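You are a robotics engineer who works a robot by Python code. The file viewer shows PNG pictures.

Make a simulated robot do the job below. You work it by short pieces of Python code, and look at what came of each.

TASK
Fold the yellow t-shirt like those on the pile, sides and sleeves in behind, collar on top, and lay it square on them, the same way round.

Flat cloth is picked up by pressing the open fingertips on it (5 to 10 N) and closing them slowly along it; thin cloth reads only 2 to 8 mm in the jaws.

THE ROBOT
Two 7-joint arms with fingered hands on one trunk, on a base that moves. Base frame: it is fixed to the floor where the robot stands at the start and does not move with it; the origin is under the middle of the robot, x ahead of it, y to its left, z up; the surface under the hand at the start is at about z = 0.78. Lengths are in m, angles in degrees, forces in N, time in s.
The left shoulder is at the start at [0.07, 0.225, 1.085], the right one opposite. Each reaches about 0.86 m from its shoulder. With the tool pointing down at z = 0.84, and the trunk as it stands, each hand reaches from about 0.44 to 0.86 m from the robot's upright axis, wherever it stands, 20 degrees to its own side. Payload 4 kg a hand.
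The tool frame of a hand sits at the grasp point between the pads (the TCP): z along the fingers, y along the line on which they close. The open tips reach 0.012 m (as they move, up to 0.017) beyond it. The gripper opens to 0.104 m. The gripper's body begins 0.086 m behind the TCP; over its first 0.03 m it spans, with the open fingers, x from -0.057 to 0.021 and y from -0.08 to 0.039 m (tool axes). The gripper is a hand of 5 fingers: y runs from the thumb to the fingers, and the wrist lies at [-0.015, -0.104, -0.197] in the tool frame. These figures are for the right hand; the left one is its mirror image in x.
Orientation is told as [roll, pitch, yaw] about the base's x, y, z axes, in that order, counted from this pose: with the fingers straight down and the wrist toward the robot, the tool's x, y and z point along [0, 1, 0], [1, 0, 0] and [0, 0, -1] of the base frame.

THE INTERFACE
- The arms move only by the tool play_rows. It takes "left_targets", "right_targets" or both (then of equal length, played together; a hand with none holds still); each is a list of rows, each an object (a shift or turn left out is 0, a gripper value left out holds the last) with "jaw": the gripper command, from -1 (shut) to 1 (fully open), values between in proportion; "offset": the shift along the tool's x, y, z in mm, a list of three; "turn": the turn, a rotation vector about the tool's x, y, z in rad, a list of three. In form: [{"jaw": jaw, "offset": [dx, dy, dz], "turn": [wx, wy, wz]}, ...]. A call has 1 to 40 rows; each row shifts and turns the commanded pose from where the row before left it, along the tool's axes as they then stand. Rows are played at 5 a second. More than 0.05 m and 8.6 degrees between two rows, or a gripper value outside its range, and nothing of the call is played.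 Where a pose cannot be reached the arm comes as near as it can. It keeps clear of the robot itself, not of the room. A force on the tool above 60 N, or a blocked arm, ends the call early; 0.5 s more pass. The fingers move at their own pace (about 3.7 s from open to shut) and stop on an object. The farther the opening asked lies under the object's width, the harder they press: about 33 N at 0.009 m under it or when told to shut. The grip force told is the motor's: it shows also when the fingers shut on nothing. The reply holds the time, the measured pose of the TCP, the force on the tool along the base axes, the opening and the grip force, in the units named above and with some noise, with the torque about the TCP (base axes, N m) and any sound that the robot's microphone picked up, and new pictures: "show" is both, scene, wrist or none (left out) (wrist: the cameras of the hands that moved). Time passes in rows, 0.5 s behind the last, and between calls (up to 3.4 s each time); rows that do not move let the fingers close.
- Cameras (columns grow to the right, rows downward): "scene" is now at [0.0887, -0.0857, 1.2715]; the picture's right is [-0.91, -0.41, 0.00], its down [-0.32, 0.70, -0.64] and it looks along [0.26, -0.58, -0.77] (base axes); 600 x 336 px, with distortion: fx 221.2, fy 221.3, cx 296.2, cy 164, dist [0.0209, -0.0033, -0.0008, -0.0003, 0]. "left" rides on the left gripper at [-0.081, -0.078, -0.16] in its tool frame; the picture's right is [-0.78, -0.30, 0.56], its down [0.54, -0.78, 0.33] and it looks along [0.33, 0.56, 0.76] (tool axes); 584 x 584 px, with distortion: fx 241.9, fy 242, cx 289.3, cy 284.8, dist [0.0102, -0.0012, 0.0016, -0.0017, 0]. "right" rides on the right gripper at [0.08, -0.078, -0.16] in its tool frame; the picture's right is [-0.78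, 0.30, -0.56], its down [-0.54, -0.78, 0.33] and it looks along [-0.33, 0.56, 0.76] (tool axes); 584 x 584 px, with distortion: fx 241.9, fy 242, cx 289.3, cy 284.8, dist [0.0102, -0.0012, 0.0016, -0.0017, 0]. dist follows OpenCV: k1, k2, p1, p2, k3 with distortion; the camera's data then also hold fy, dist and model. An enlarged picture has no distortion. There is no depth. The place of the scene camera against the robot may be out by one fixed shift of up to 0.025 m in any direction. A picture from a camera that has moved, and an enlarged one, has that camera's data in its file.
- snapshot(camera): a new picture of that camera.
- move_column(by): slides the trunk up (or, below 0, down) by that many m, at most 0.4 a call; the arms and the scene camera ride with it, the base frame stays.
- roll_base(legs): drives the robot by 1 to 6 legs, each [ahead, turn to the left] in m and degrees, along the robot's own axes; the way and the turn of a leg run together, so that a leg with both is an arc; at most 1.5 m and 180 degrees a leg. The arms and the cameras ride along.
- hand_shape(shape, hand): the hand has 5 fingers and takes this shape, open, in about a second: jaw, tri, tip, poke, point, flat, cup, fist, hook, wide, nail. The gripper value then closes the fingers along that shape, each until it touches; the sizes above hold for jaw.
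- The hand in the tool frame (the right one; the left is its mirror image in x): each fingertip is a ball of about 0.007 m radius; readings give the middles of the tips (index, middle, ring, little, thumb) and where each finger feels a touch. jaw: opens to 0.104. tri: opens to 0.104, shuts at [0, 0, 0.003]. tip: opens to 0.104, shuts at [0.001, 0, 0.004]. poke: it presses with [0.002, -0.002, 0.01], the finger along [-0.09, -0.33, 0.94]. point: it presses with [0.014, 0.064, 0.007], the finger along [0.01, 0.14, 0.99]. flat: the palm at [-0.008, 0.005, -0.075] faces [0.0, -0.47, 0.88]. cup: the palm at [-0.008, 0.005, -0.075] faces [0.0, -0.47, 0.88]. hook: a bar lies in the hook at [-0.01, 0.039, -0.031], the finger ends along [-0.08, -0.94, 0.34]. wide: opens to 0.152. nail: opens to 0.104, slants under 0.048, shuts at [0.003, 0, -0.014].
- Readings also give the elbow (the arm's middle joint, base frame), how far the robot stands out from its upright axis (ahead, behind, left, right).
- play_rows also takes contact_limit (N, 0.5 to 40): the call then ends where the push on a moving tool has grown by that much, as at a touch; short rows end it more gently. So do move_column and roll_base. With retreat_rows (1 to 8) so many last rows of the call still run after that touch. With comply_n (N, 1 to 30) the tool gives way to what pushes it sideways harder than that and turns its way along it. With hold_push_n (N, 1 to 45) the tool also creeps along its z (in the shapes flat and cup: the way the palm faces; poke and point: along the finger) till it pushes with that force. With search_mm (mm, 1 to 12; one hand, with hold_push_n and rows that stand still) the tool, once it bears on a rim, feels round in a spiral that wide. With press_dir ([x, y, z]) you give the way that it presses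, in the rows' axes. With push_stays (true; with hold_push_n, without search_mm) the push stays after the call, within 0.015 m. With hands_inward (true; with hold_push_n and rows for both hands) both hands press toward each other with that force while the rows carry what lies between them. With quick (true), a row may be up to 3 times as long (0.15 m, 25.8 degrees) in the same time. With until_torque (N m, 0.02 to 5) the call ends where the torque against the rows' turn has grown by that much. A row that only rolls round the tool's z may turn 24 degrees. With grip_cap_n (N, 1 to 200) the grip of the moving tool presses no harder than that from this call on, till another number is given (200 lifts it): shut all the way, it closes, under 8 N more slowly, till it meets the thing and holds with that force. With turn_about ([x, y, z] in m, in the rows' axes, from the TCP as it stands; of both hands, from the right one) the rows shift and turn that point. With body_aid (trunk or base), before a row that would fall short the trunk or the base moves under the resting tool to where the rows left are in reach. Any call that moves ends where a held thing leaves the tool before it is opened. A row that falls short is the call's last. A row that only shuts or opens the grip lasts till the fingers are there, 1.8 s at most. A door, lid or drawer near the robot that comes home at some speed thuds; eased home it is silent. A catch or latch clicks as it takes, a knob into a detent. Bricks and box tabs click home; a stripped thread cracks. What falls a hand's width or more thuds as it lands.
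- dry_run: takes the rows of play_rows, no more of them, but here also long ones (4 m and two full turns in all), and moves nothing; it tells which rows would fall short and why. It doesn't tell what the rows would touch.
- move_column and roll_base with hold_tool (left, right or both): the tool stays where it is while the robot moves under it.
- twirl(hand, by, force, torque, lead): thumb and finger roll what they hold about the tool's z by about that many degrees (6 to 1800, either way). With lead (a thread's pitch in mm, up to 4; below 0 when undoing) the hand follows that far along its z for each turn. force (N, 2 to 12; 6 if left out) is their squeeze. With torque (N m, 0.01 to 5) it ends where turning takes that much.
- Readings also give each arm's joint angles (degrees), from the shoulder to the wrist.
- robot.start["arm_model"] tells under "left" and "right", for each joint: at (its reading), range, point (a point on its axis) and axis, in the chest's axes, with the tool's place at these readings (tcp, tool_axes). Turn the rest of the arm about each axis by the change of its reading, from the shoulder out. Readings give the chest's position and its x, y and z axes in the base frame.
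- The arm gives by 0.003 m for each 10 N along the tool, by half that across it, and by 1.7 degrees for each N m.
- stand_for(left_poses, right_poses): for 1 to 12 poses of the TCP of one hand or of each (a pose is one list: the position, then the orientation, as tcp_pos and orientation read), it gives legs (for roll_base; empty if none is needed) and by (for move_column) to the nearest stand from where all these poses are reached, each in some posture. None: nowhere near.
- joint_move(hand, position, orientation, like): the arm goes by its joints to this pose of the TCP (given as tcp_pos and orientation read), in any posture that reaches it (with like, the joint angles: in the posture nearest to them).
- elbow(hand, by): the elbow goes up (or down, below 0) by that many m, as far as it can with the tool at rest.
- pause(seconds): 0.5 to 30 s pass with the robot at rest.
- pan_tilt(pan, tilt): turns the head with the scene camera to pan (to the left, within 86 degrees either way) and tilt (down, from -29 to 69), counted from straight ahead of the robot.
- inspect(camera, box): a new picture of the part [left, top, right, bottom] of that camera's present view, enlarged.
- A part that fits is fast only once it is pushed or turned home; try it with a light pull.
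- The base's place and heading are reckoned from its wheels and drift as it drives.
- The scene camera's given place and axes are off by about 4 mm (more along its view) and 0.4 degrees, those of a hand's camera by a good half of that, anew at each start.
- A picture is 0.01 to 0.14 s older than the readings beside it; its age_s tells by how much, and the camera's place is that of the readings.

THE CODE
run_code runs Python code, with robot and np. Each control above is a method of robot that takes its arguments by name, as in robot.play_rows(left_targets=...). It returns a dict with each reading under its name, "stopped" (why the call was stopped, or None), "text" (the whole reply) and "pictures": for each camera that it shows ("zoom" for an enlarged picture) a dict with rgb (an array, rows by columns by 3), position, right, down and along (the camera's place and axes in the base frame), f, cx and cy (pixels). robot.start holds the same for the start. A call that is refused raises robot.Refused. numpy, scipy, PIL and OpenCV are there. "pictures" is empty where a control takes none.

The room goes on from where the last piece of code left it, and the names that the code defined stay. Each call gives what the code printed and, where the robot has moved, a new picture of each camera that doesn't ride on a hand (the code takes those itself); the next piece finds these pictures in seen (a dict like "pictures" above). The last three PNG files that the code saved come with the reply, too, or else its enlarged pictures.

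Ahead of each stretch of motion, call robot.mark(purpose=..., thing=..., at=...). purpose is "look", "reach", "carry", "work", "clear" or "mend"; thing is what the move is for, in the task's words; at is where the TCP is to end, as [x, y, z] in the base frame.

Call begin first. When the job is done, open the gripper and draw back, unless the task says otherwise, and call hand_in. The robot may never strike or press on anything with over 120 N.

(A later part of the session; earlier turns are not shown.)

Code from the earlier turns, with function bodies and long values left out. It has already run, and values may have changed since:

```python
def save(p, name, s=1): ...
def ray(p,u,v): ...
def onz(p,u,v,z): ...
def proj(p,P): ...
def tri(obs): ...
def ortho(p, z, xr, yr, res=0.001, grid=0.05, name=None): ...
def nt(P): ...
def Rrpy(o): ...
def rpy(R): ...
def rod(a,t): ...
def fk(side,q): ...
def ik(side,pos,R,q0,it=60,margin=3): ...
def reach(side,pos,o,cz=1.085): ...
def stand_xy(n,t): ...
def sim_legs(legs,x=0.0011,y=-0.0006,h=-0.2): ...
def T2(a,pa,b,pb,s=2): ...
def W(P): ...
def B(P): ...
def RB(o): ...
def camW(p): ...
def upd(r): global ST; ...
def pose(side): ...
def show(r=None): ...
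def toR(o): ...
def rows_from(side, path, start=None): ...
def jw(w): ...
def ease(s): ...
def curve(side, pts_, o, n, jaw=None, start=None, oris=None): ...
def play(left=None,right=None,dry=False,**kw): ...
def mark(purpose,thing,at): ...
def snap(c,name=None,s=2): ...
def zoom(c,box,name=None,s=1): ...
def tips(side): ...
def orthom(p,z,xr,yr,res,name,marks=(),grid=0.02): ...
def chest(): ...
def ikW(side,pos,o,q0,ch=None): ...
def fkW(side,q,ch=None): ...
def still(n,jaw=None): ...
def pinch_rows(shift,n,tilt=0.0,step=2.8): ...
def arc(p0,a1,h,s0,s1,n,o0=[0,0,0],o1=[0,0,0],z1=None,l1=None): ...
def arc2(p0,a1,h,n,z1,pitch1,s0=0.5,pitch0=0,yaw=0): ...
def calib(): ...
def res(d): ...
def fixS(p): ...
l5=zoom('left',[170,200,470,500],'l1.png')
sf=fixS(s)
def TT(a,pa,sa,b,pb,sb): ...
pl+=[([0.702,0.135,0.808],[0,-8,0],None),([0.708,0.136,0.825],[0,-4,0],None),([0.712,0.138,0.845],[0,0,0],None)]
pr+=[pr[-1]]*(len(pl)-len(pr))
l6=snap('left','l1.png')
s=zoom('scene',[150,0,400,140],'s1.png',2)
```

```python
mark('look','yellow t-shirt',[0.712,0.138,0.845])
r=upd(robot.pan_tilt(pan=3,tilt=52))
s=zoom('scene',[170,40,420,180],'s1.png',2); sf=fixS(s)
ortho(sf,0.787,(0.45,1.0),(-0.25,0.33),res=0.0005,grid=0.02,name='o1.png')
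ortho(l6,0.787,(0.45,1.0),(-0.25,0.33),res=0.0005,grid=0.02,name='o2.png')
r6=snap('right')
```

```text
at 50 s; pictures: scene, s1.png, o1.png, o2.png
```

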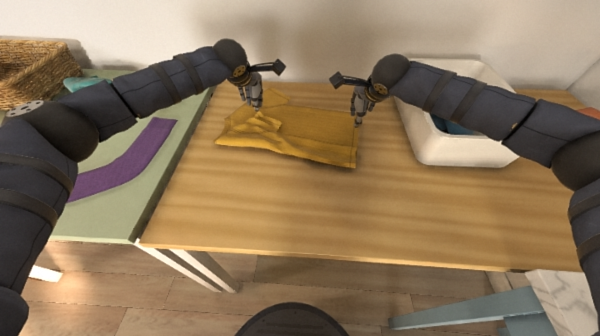

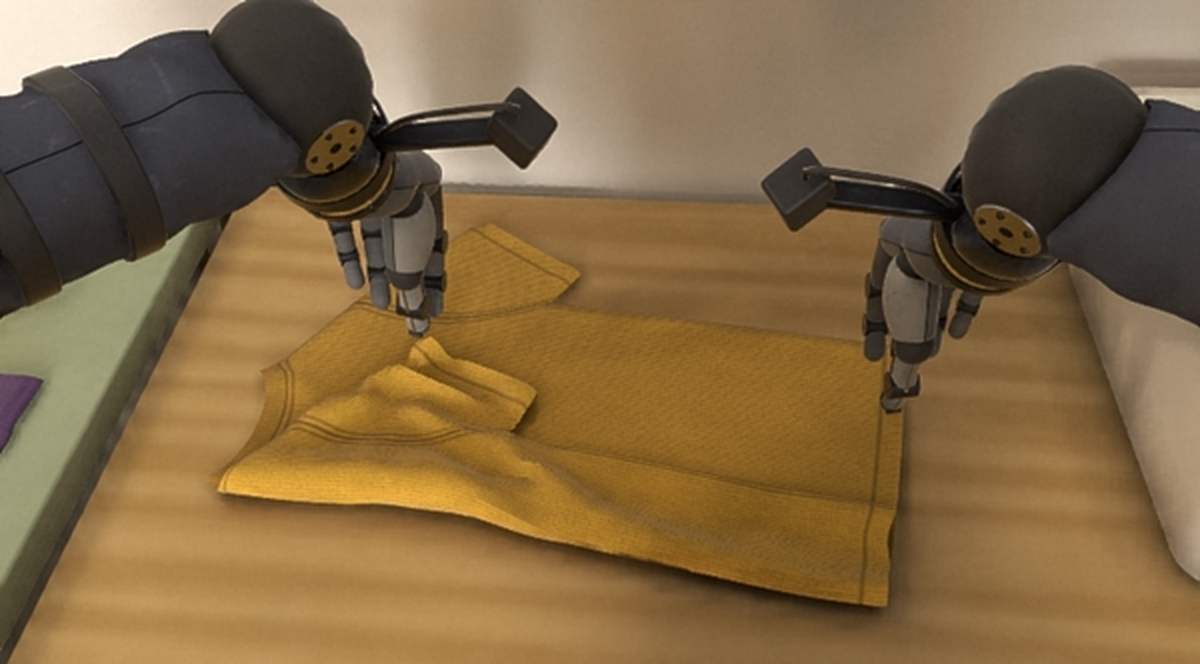

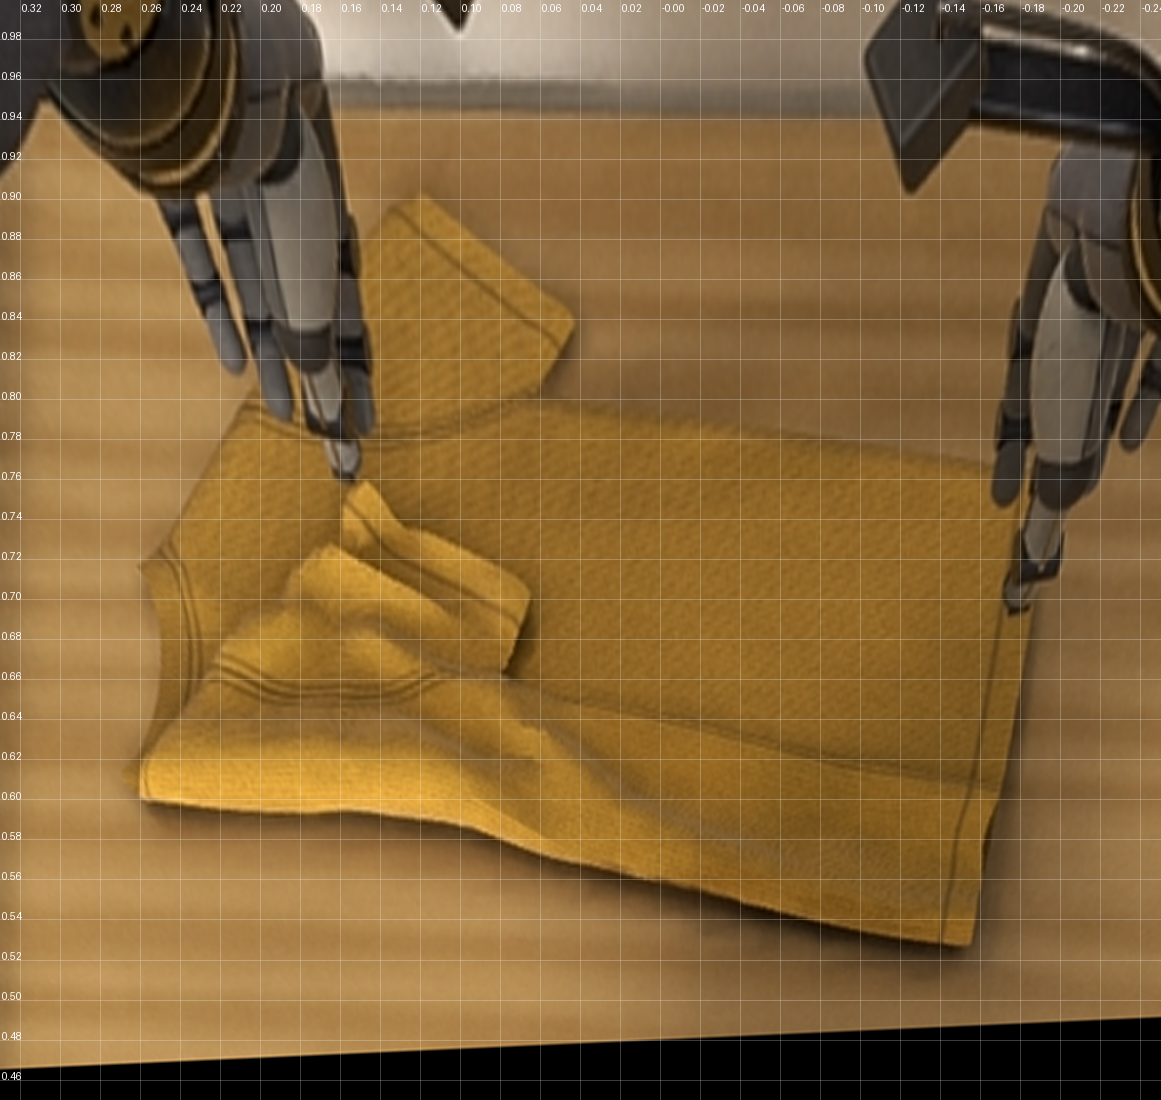

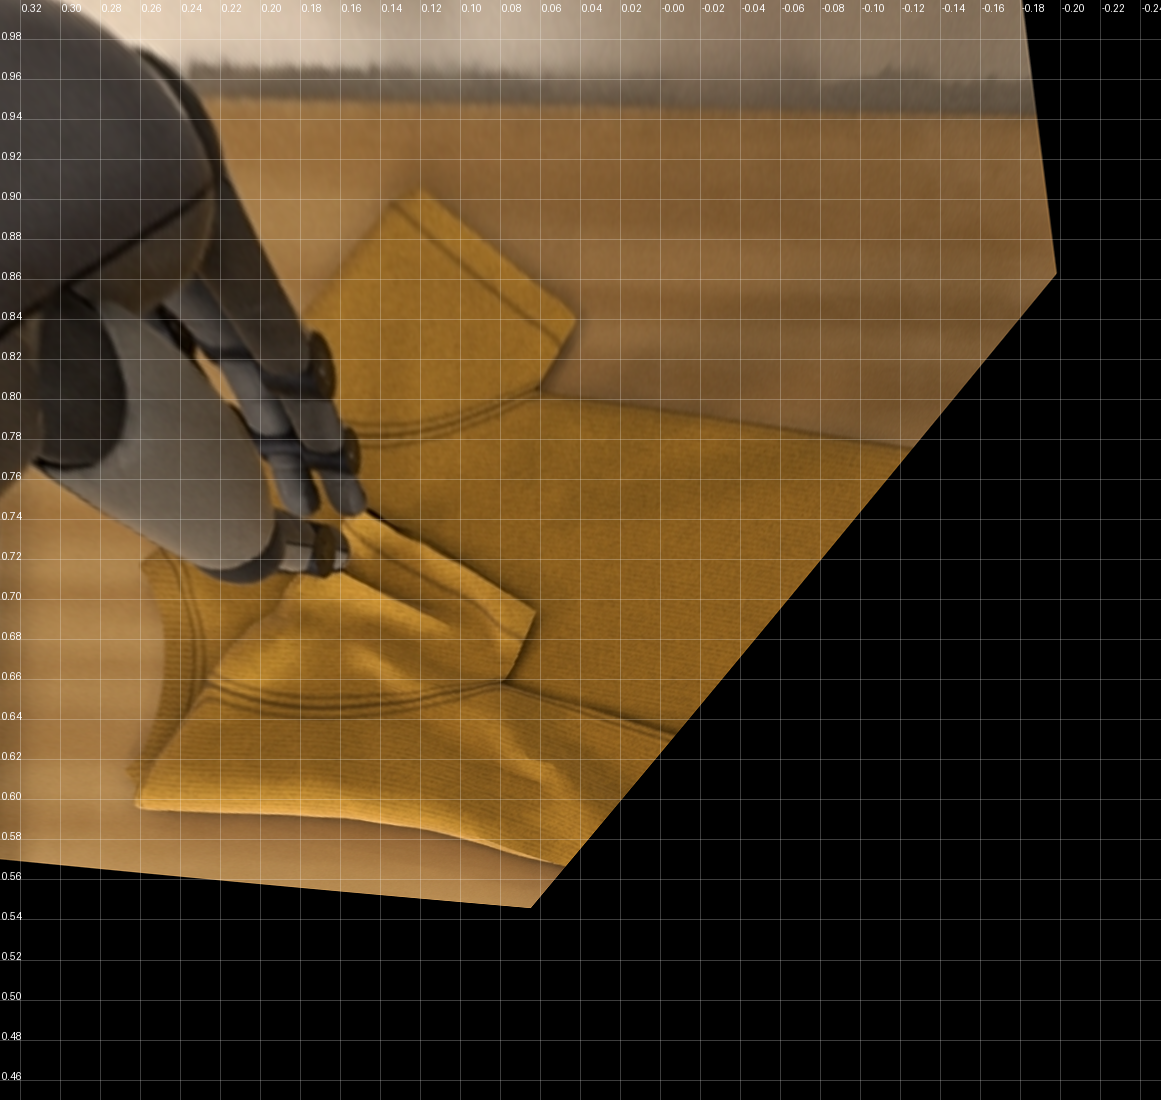

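```python
l7=zoom('left',[230,240,450,460],'l1.png',2)
s7=fixS(zoom('scene',[225,95,305,160],'s1.png',2))
save(r6,'r1.png',2)
```

```text
at 50 s; pictures: l1.png, s1.png, r1.png
```

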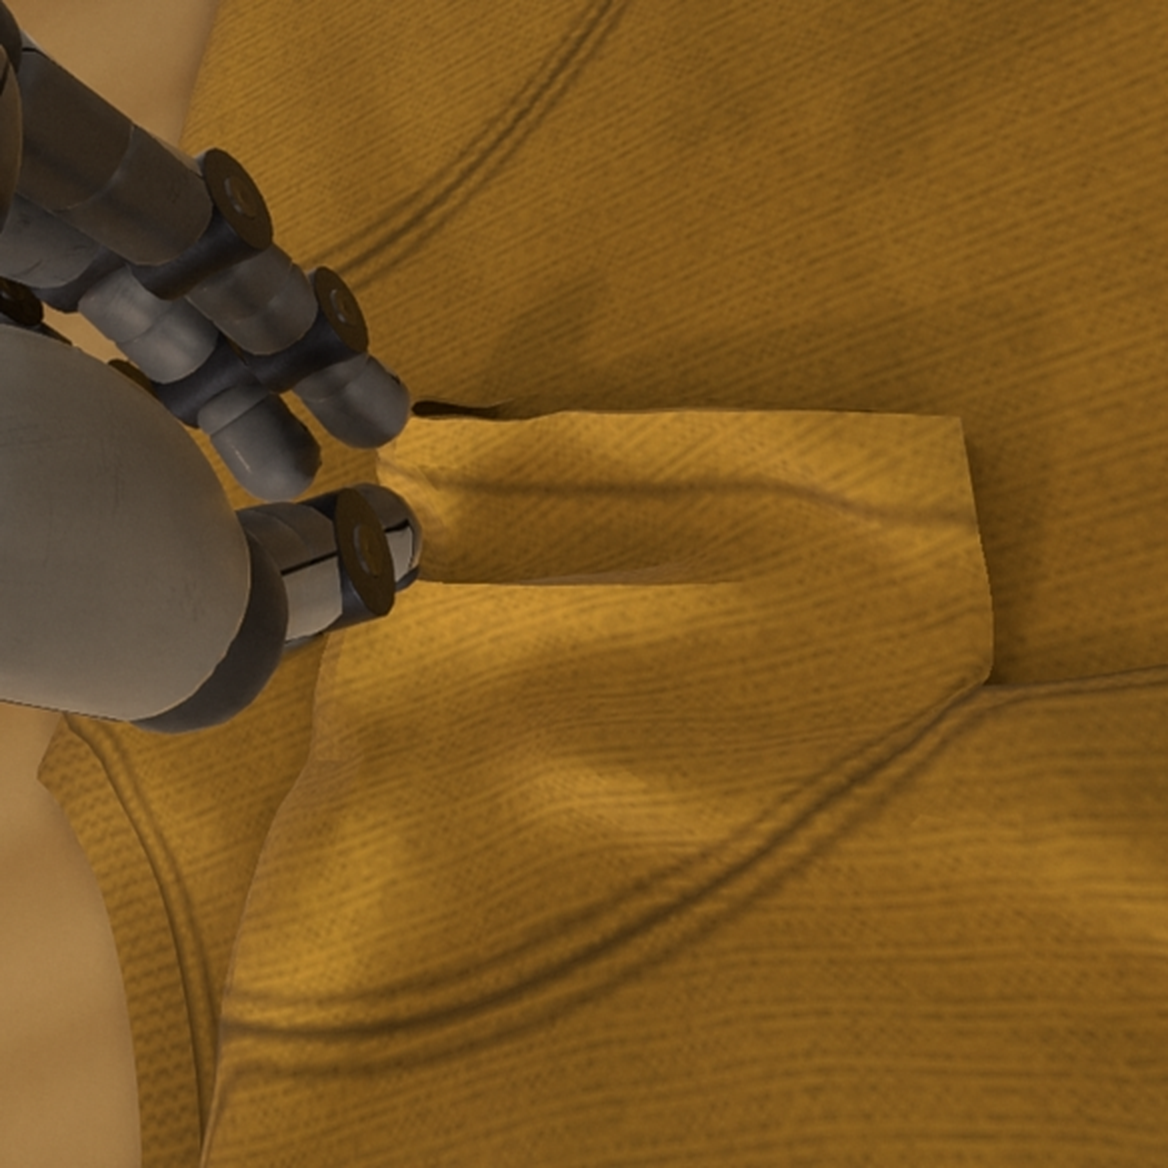

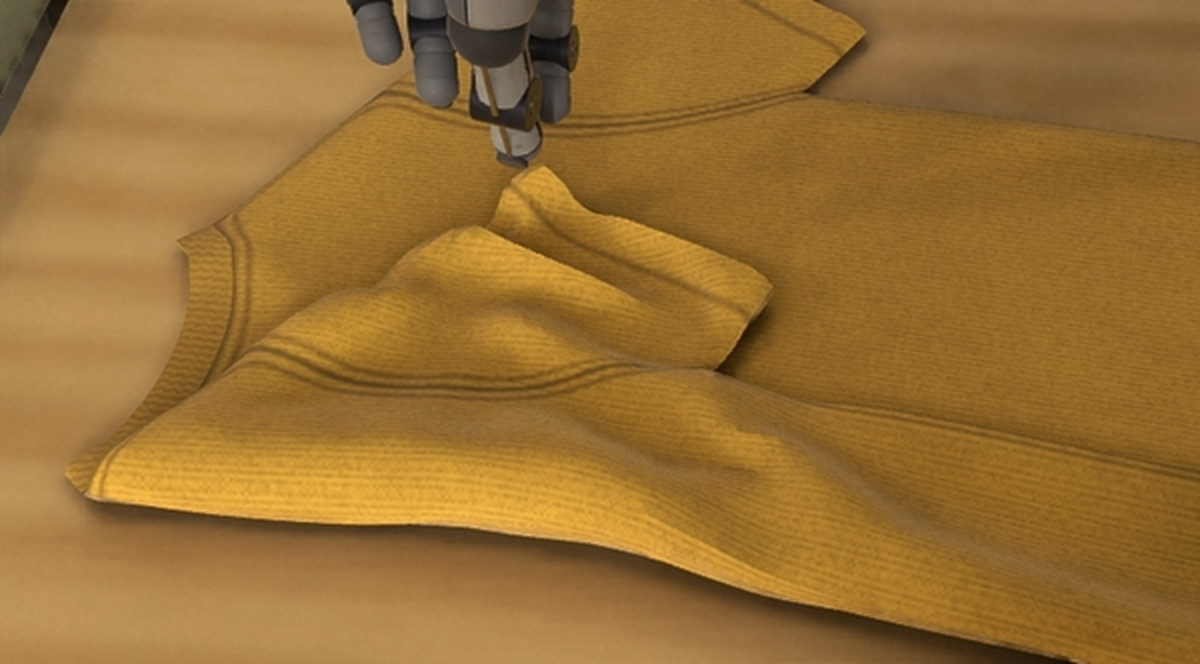

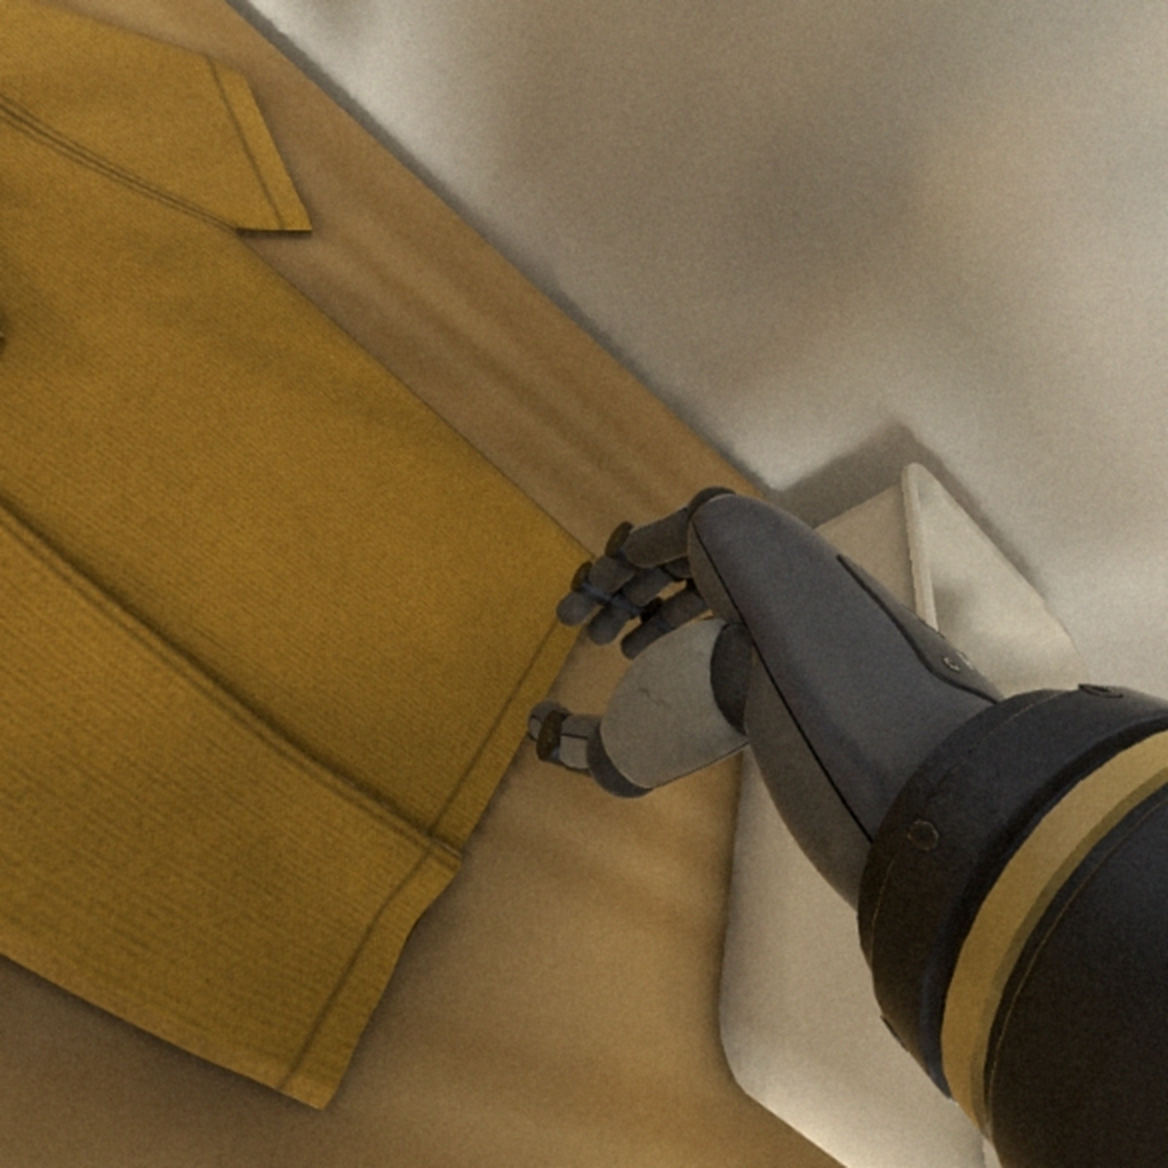

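```python
for k,(a,b) in {'cuff corner':((962,418),(772,284)),'stitch top':((380,465),(511,183)),'stitch low':((975,522),(757,316)),'tip':((412,415),(543,166)),'ridge':((420,578),(480,228)),'seam top':((222,1027),(258,350)),'neck far':((38,775),(178,242)),'cuff mid':((560,412),(600,213))}.items():
    print(k,TT(l7,a,2,s7,b,2))
print('thumb',tips('left')[4], 'scene says', onz(s7,517/2,150/2,tips('left')[4][2]))
for k,a in {'fold hem':(323,1109),'flap corner':(460,866),'far pit':(236,231),'far in':(312,231),'far tip':(245,77),'far edge':(590,556),'fold':(0,955)}.items(): print(k,onz(r6,a[0]/2,a[1]/2,0.785))
for k,(a,b) in {'far pit':((704,461),(236,231)),'far in':((706,400),(312,231)),'far tip':((570,417),(245,77))}.items(): print(k,TT(l6,a,2,r6,b,2))
```

```text
cuff corner (array([0.6903, 0.0621, 0.7987]), 0.0004)
stitch top (array([0.7303, 0.1507, 0.8028]), 0.0001)
stitch low (array([0.6771, 0.0672, 0.797 ]), 0.0011)
tip (array([0.7335, 0.1397, 0.8074]), 0.0005)
ridge (array([0.7098, 0.1554, 0.7996]), 0.0028)
seam top (array([0.657 , 0.2194, 0.7956]), 0.0006)
neck far (array([0.7178, 0.2619, 0.7846]), 0.0001)
cuff mid (array([0.7249, 0.1196, 0.7955]), 0.0022)
thumb [0.7018 0.1398 0.8418] scene says [0.6982 0.1382 0.8418]
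fold hem [ 0.5237 -0.1573  0.785 ]
flap corner [ 0.5941 -0.171   0.785 ]
far pit [0.8008 0.0577 0.785 ]
far in [0.8347 0.041  0.785 ]
far tip [0.8985 0.1181 0.785 ]
far edge [ 0.7634 -0.1778  0.785 ]
fold [ 0.5413 -0.0581  0.785 ]
far pit (array([0.8092, 0.0621, 0.7789]), 0.0017)
far in (array([0.8401, 0.0425, 0.7836]), 0.0025)
far tip (array([0.9013, 0.1183, 0.7867]), 0.003)
at 50 s; pictures: none, as the robot has not moved
```

```python
mark('mend','near sleeve, to lay its fold straight again',[0.726,0.138,0.802])
pl=curve('left',[[0.727,0.138,0.84],[0.727,0.138,0.802]],[0,0,-20],7,jw(0.024))
pl+=[([0.727,0.138,0.802],[0,0,-20],-1)]+[([0.727,0.138,0.802],[0,0,-20],None)]*1
play(pl)
l7=zoom('left',[230,240,450,460],'l1.png',1)
s7=fixS(zoom('scene',[225,95,305,160],'s1.png',2))
```

```text
t 53.9 stopped None
left pos [0.7265 0.1378 0.802 ] rpy [  0.1   0.1 -19.7] F [ 0.  -0.8 -0.1] w 0.0 gf 33.4 q [76.2, 25.9, -79.5, 61.8, 65.2, -52.6, 19.7] elb [0.369 0.35  1.016]
right pos [ 0.67   -0.1583  0.8421] rpy [-0.2 -0.3 -0.1] F [ 0.3 -0.4  0.1] w 0.0331 gf 0.0 q [82.0, 34.2, -85.8, 84.5, 52.9, -66.3, 56.5] elb [ 0.349 -0.396  1.047]
stops so far: 1
at 54 s; pictures: scene, l1.png, s1.png
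```

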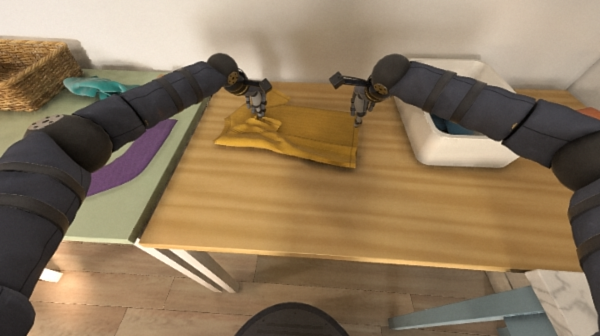

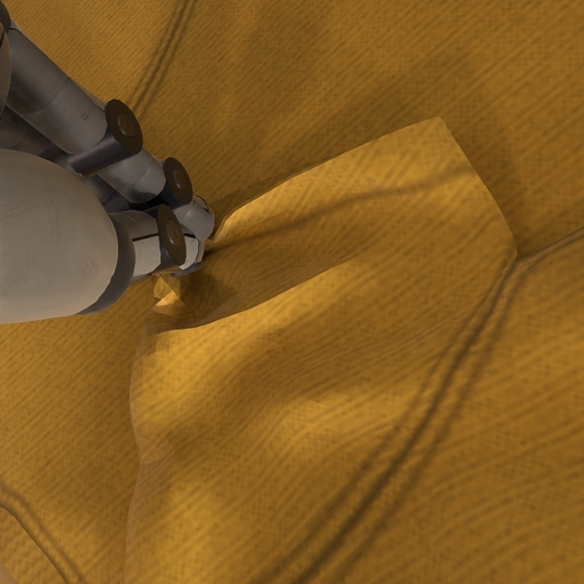

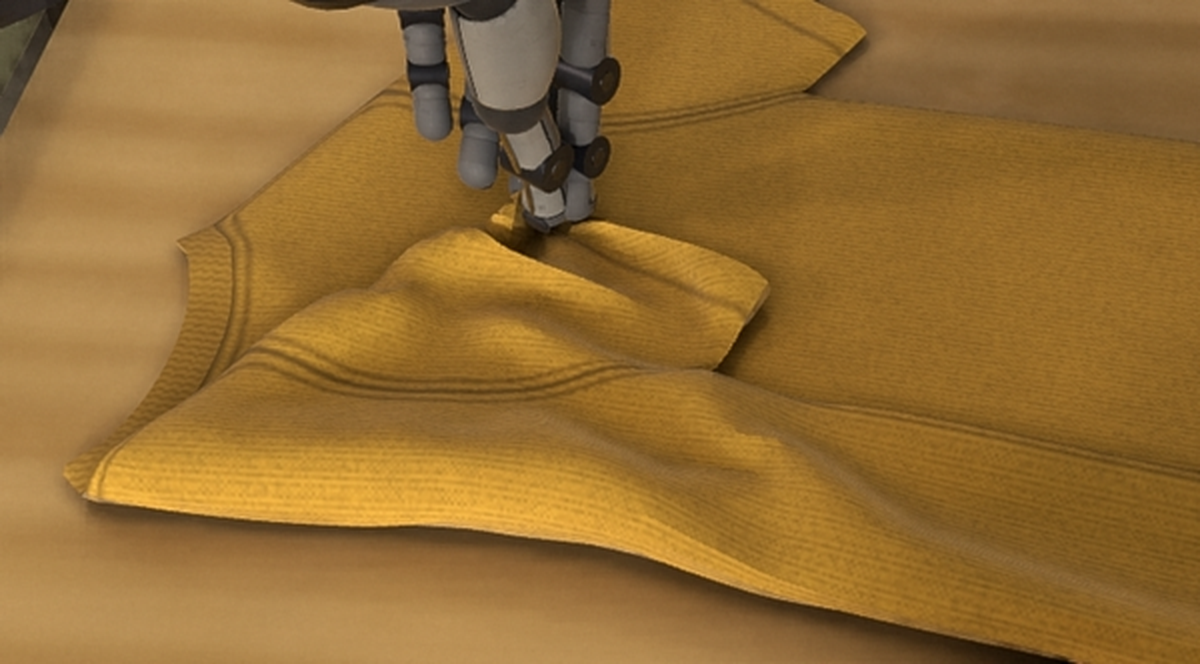

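```python
mark('mend','near sleeve, to lay its fold straight again',[0.63,0.15,0.90])
play(curve('left',[[0.715,0.14,0.86],[0.67,0.145,0.895],[0.625,0.15,0.905]],[0,0,-12],9))
l7=snap('left','l1.png',2)
s7=fixS(zoom('scene',[190,70,380,175],'s1.png',2))
```

```text
t 56.3 stopped None
left pos [0.6258 0.1505 0.9055] rpy [  0.    0.  -12.2] F [ 0.5 -1.  -1.4] w 0.0 gf 32.9 q [84.5, 41.3, -79.2, 96.2, 61.2, -70.4, 45.2] elb [0.332 0.427 1.064]
right pos [ 0.6701 -0.1584  0.8419] rpy [-0.2 -0.3 -0.1] F [0.6 0.1 0.1] w 0.0331 gf 0.0 q [82.0, 34.2, -85.8, 84.5, 52.9, -66.3, 56.5] elb [ 0.349 -0.396  1.047]
stops so far: 1
at 57 s; pictures: scene, l1.png, s1.png
```

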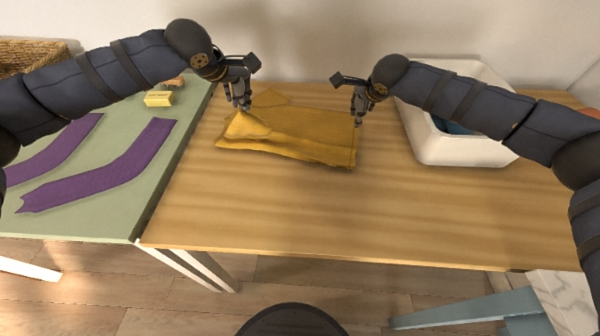

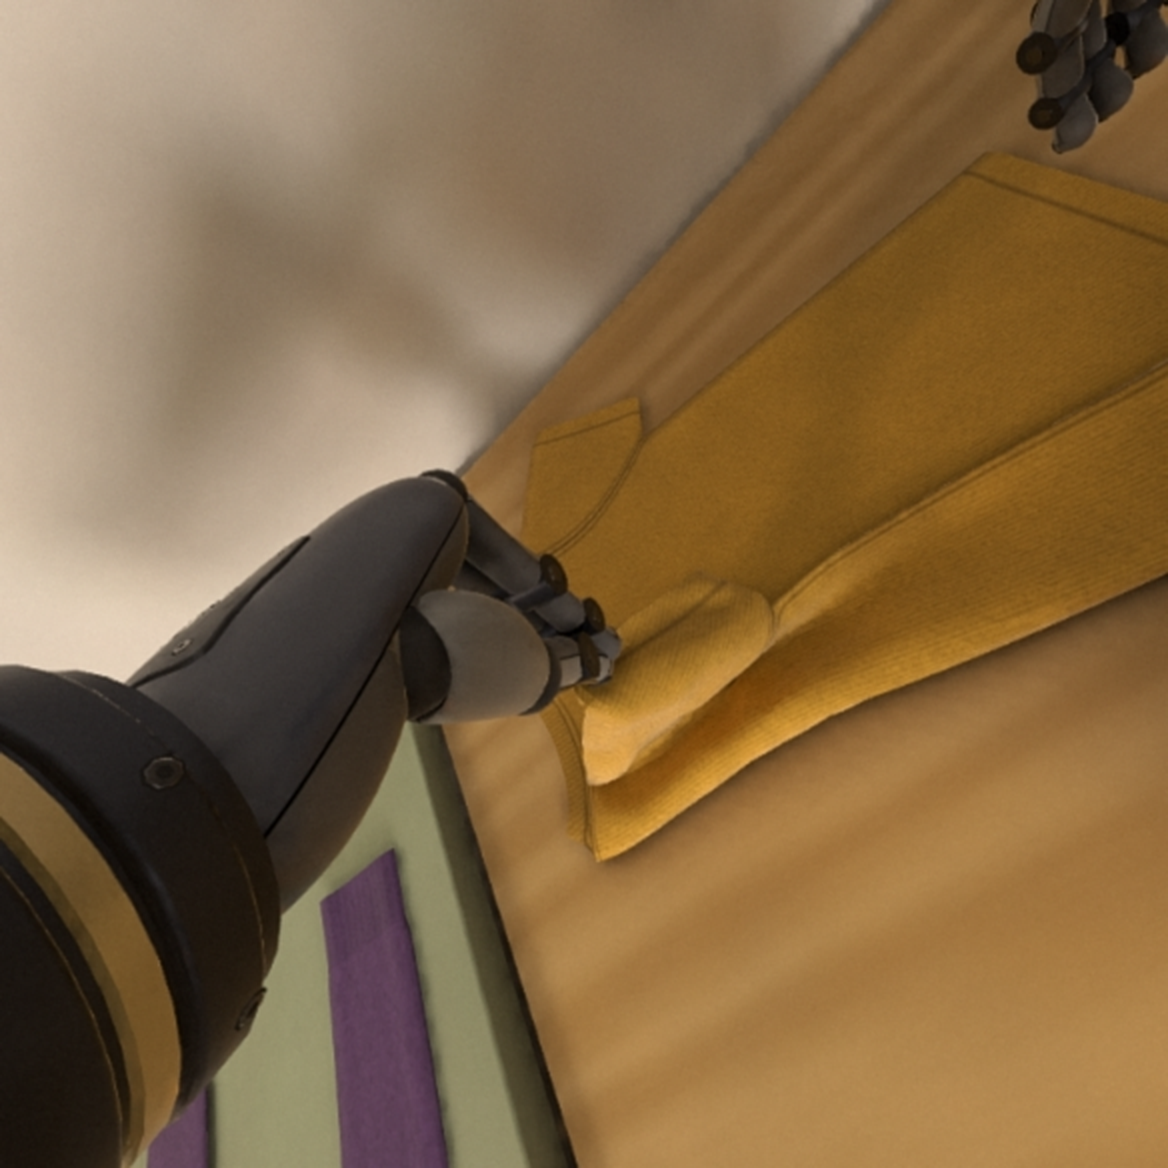

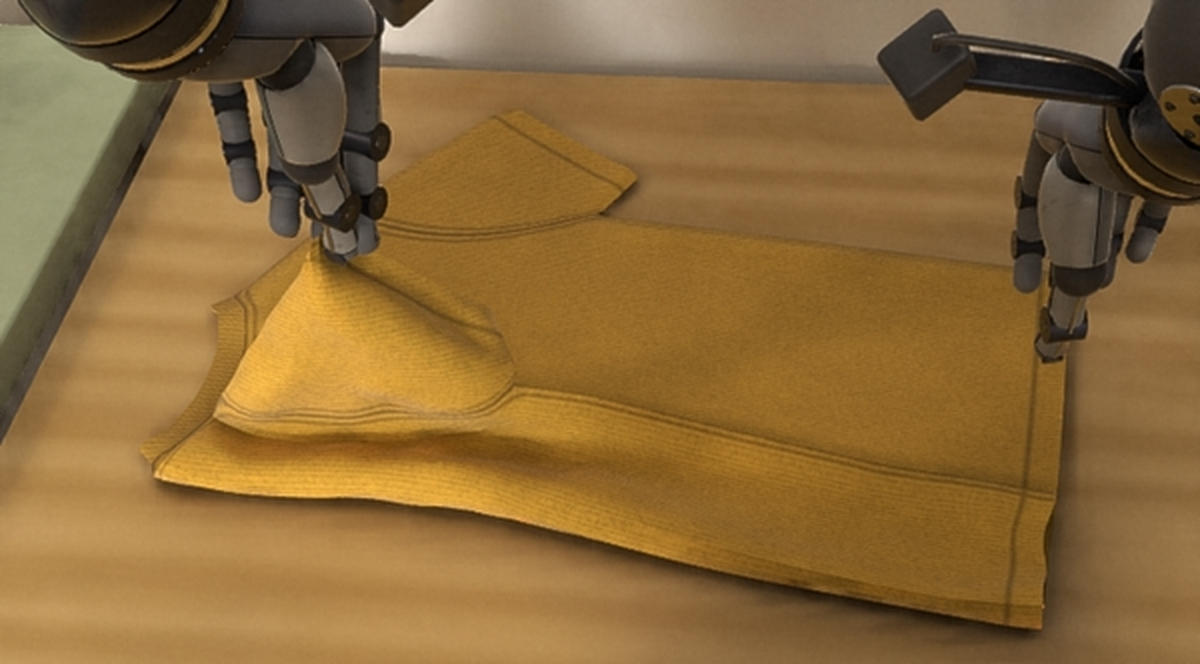

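```python
mark('mend','near sleeve, to lay its fold straight again',[0.545,0.158,0.945])
play(curve('left',[[0.60,0.153,0.94],[0.545,0.158,0.945]],[0,0,-8],7))
l7=snap('left','l1.png',2)
s7=fixS(zoom('scene',[190,70,380,175],'s1.png',2))
ortho(s7,0.787,(0.45,0.95),(-0.25,0.33),res=0.0005,grid=0.02,name='o1.png')
```

```text
t 58.3 stopped None
left pos [0.5438 0.1585 0.945 ] rpy [-0.2 -0.1 -7.9] F [-0.  -0.2 -1.4] w 0.0 gf 33.3 q [88.3, 49.0, -77.2, 115.2, 62.5, -80.9, 58.4] elb [0.303 0.46  1.082]
right pos [ 0.6699 -0.1582  0.8423] rpy [-0.2 -0.3 -0.1] F [ 0.5  0.1 -0.1] w 0.0331 gf 0.1 q [82.0, 34.2, -85.8, 84.5, 53.0, -66.4, 56.5] elb [ 0.349 -0.396  1.046]
stops so far: 1
at 59 s; pictures: scene, l1.png, s1.png, o1.png
```

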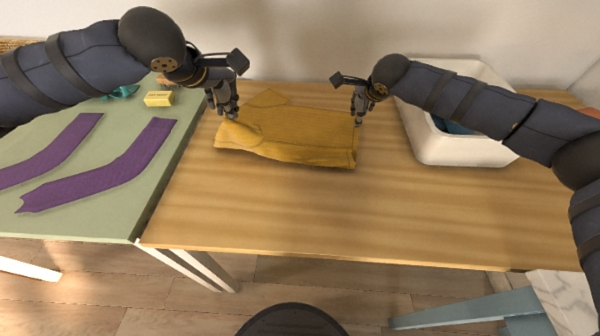

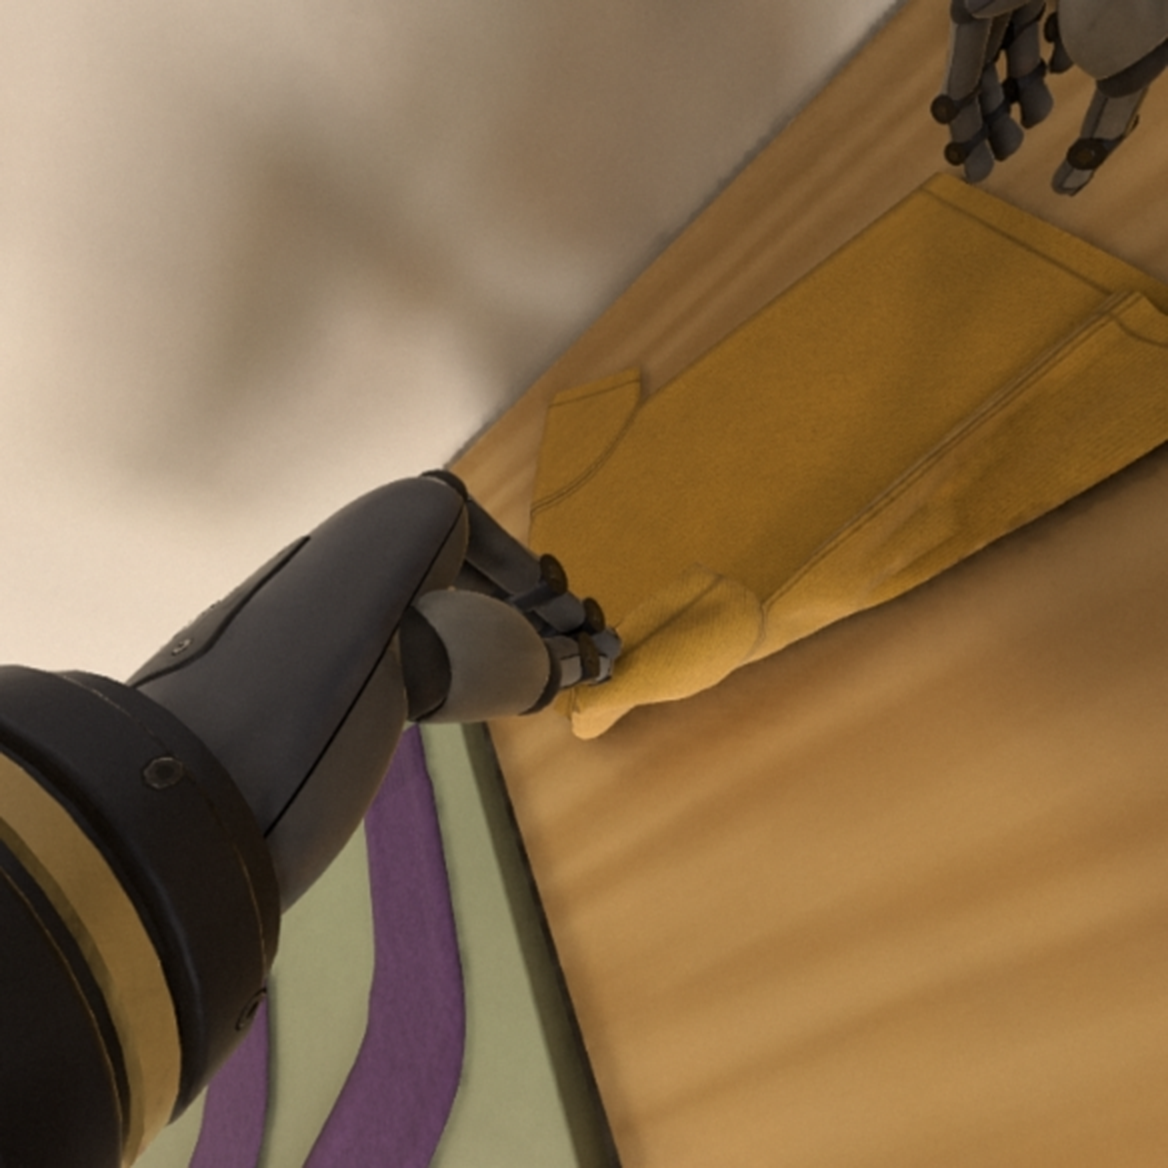

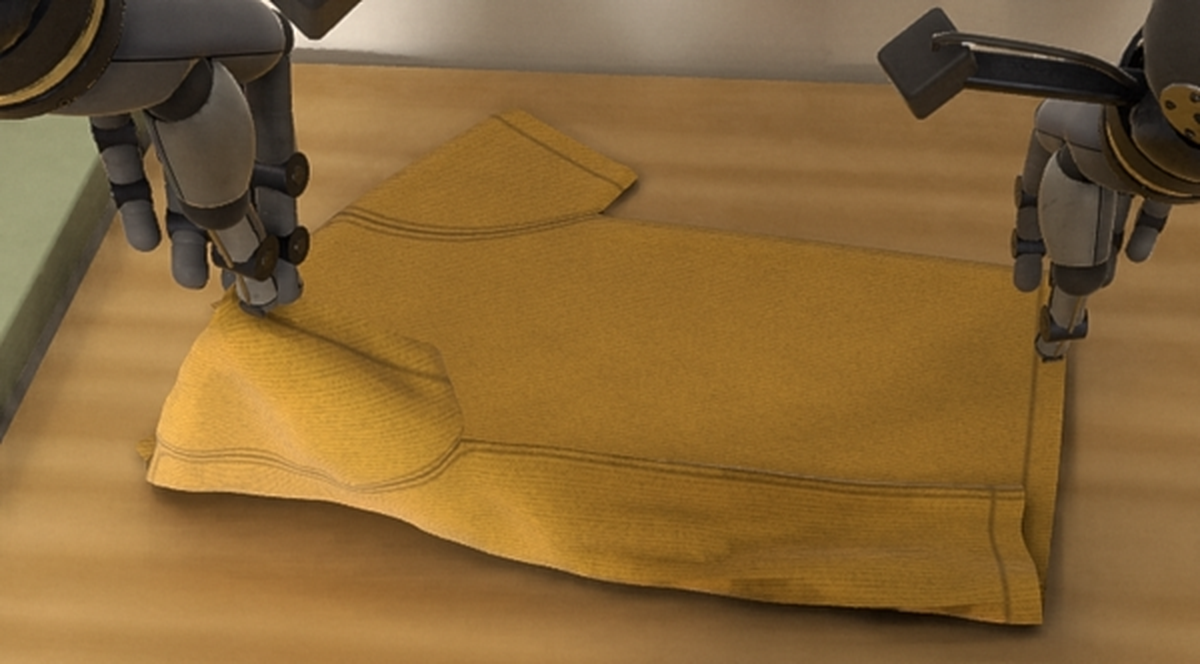

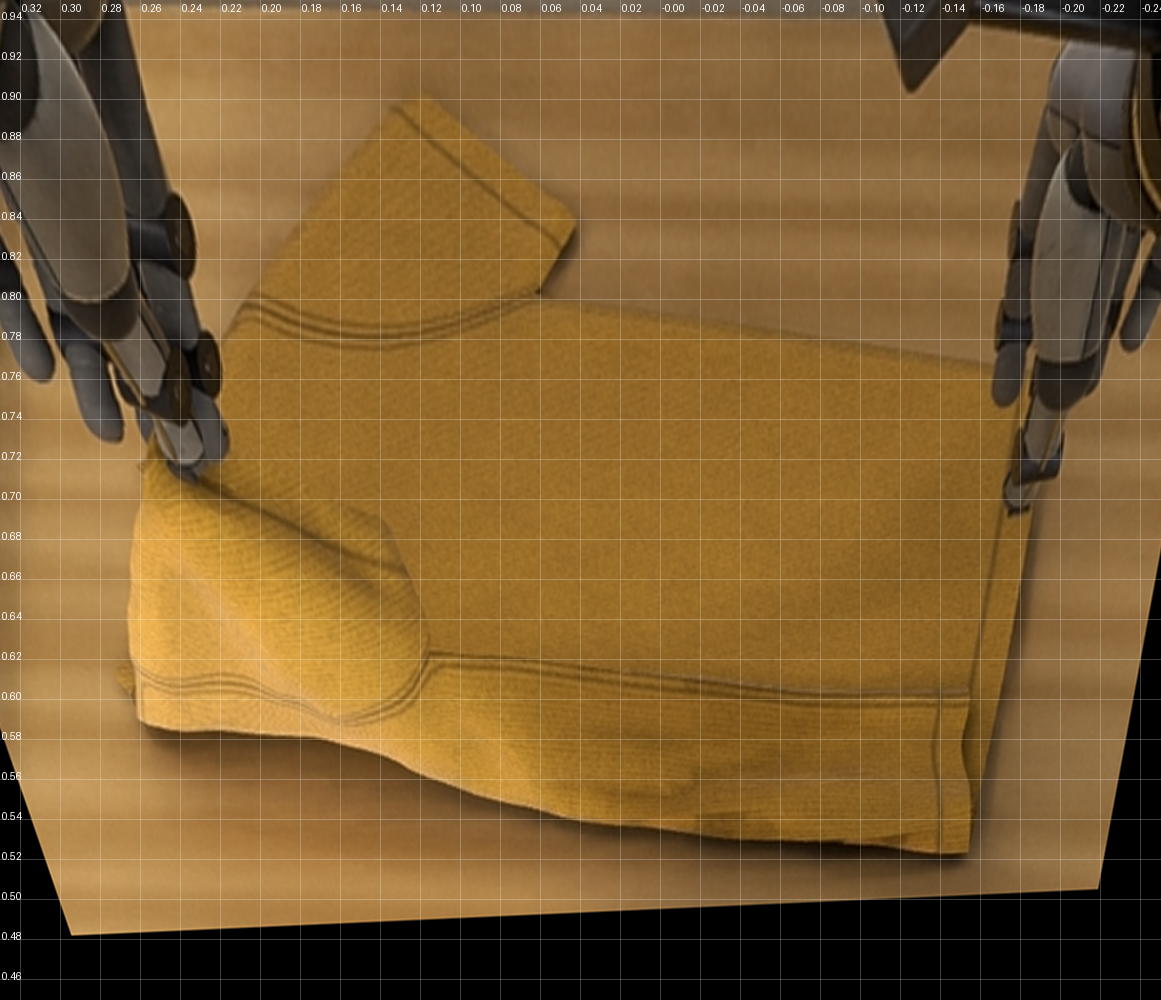

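```python
mark('mend','near sleeve, to lay its fold straight again',[0.712,0.141,0.804])
play(curve('left',[[0.57,0.155,0.90],[0.66,0.148,0.85],[0.710,0.141,0.804]],[0,12,-20],14))
l7=snap('left','l1.png',2)
s7=fixS(zoom('scene',[190,70,380,175],'s1.png',2))
ortho(s7,0.787,(0.45,0.95),(-0.25,0.33),res=0.0005,grid=0.02,name='o1.png')
```

```text
t 61.9 stopped None
left pos [0.7106 0.1402 0.8036] rpy [  0.1  12.1 -20. ] F [-0.9  0.1  0. ] w 0.0 gf 32.7 q [79.3, 20.3, -80.0, 52.0, 72.9, -64.3, 12.6] elb [0.383 0.319 1.03 ]
right pos [ 0.6701 -0.1584  0.842 ] rpy [-0.3 -0.3 -0.1] F [ 0.7  0.1 -0.3] w 0.0331 gf 0.1 q [82.0, 34.2, -85.8, 84.5, 52.9, -66.3, 56.5] elb [ 0.349 -0.396  1.047]
stops so far: 1
at 62 s; pictures: scene, l1.png, s1.png, o1.png
```

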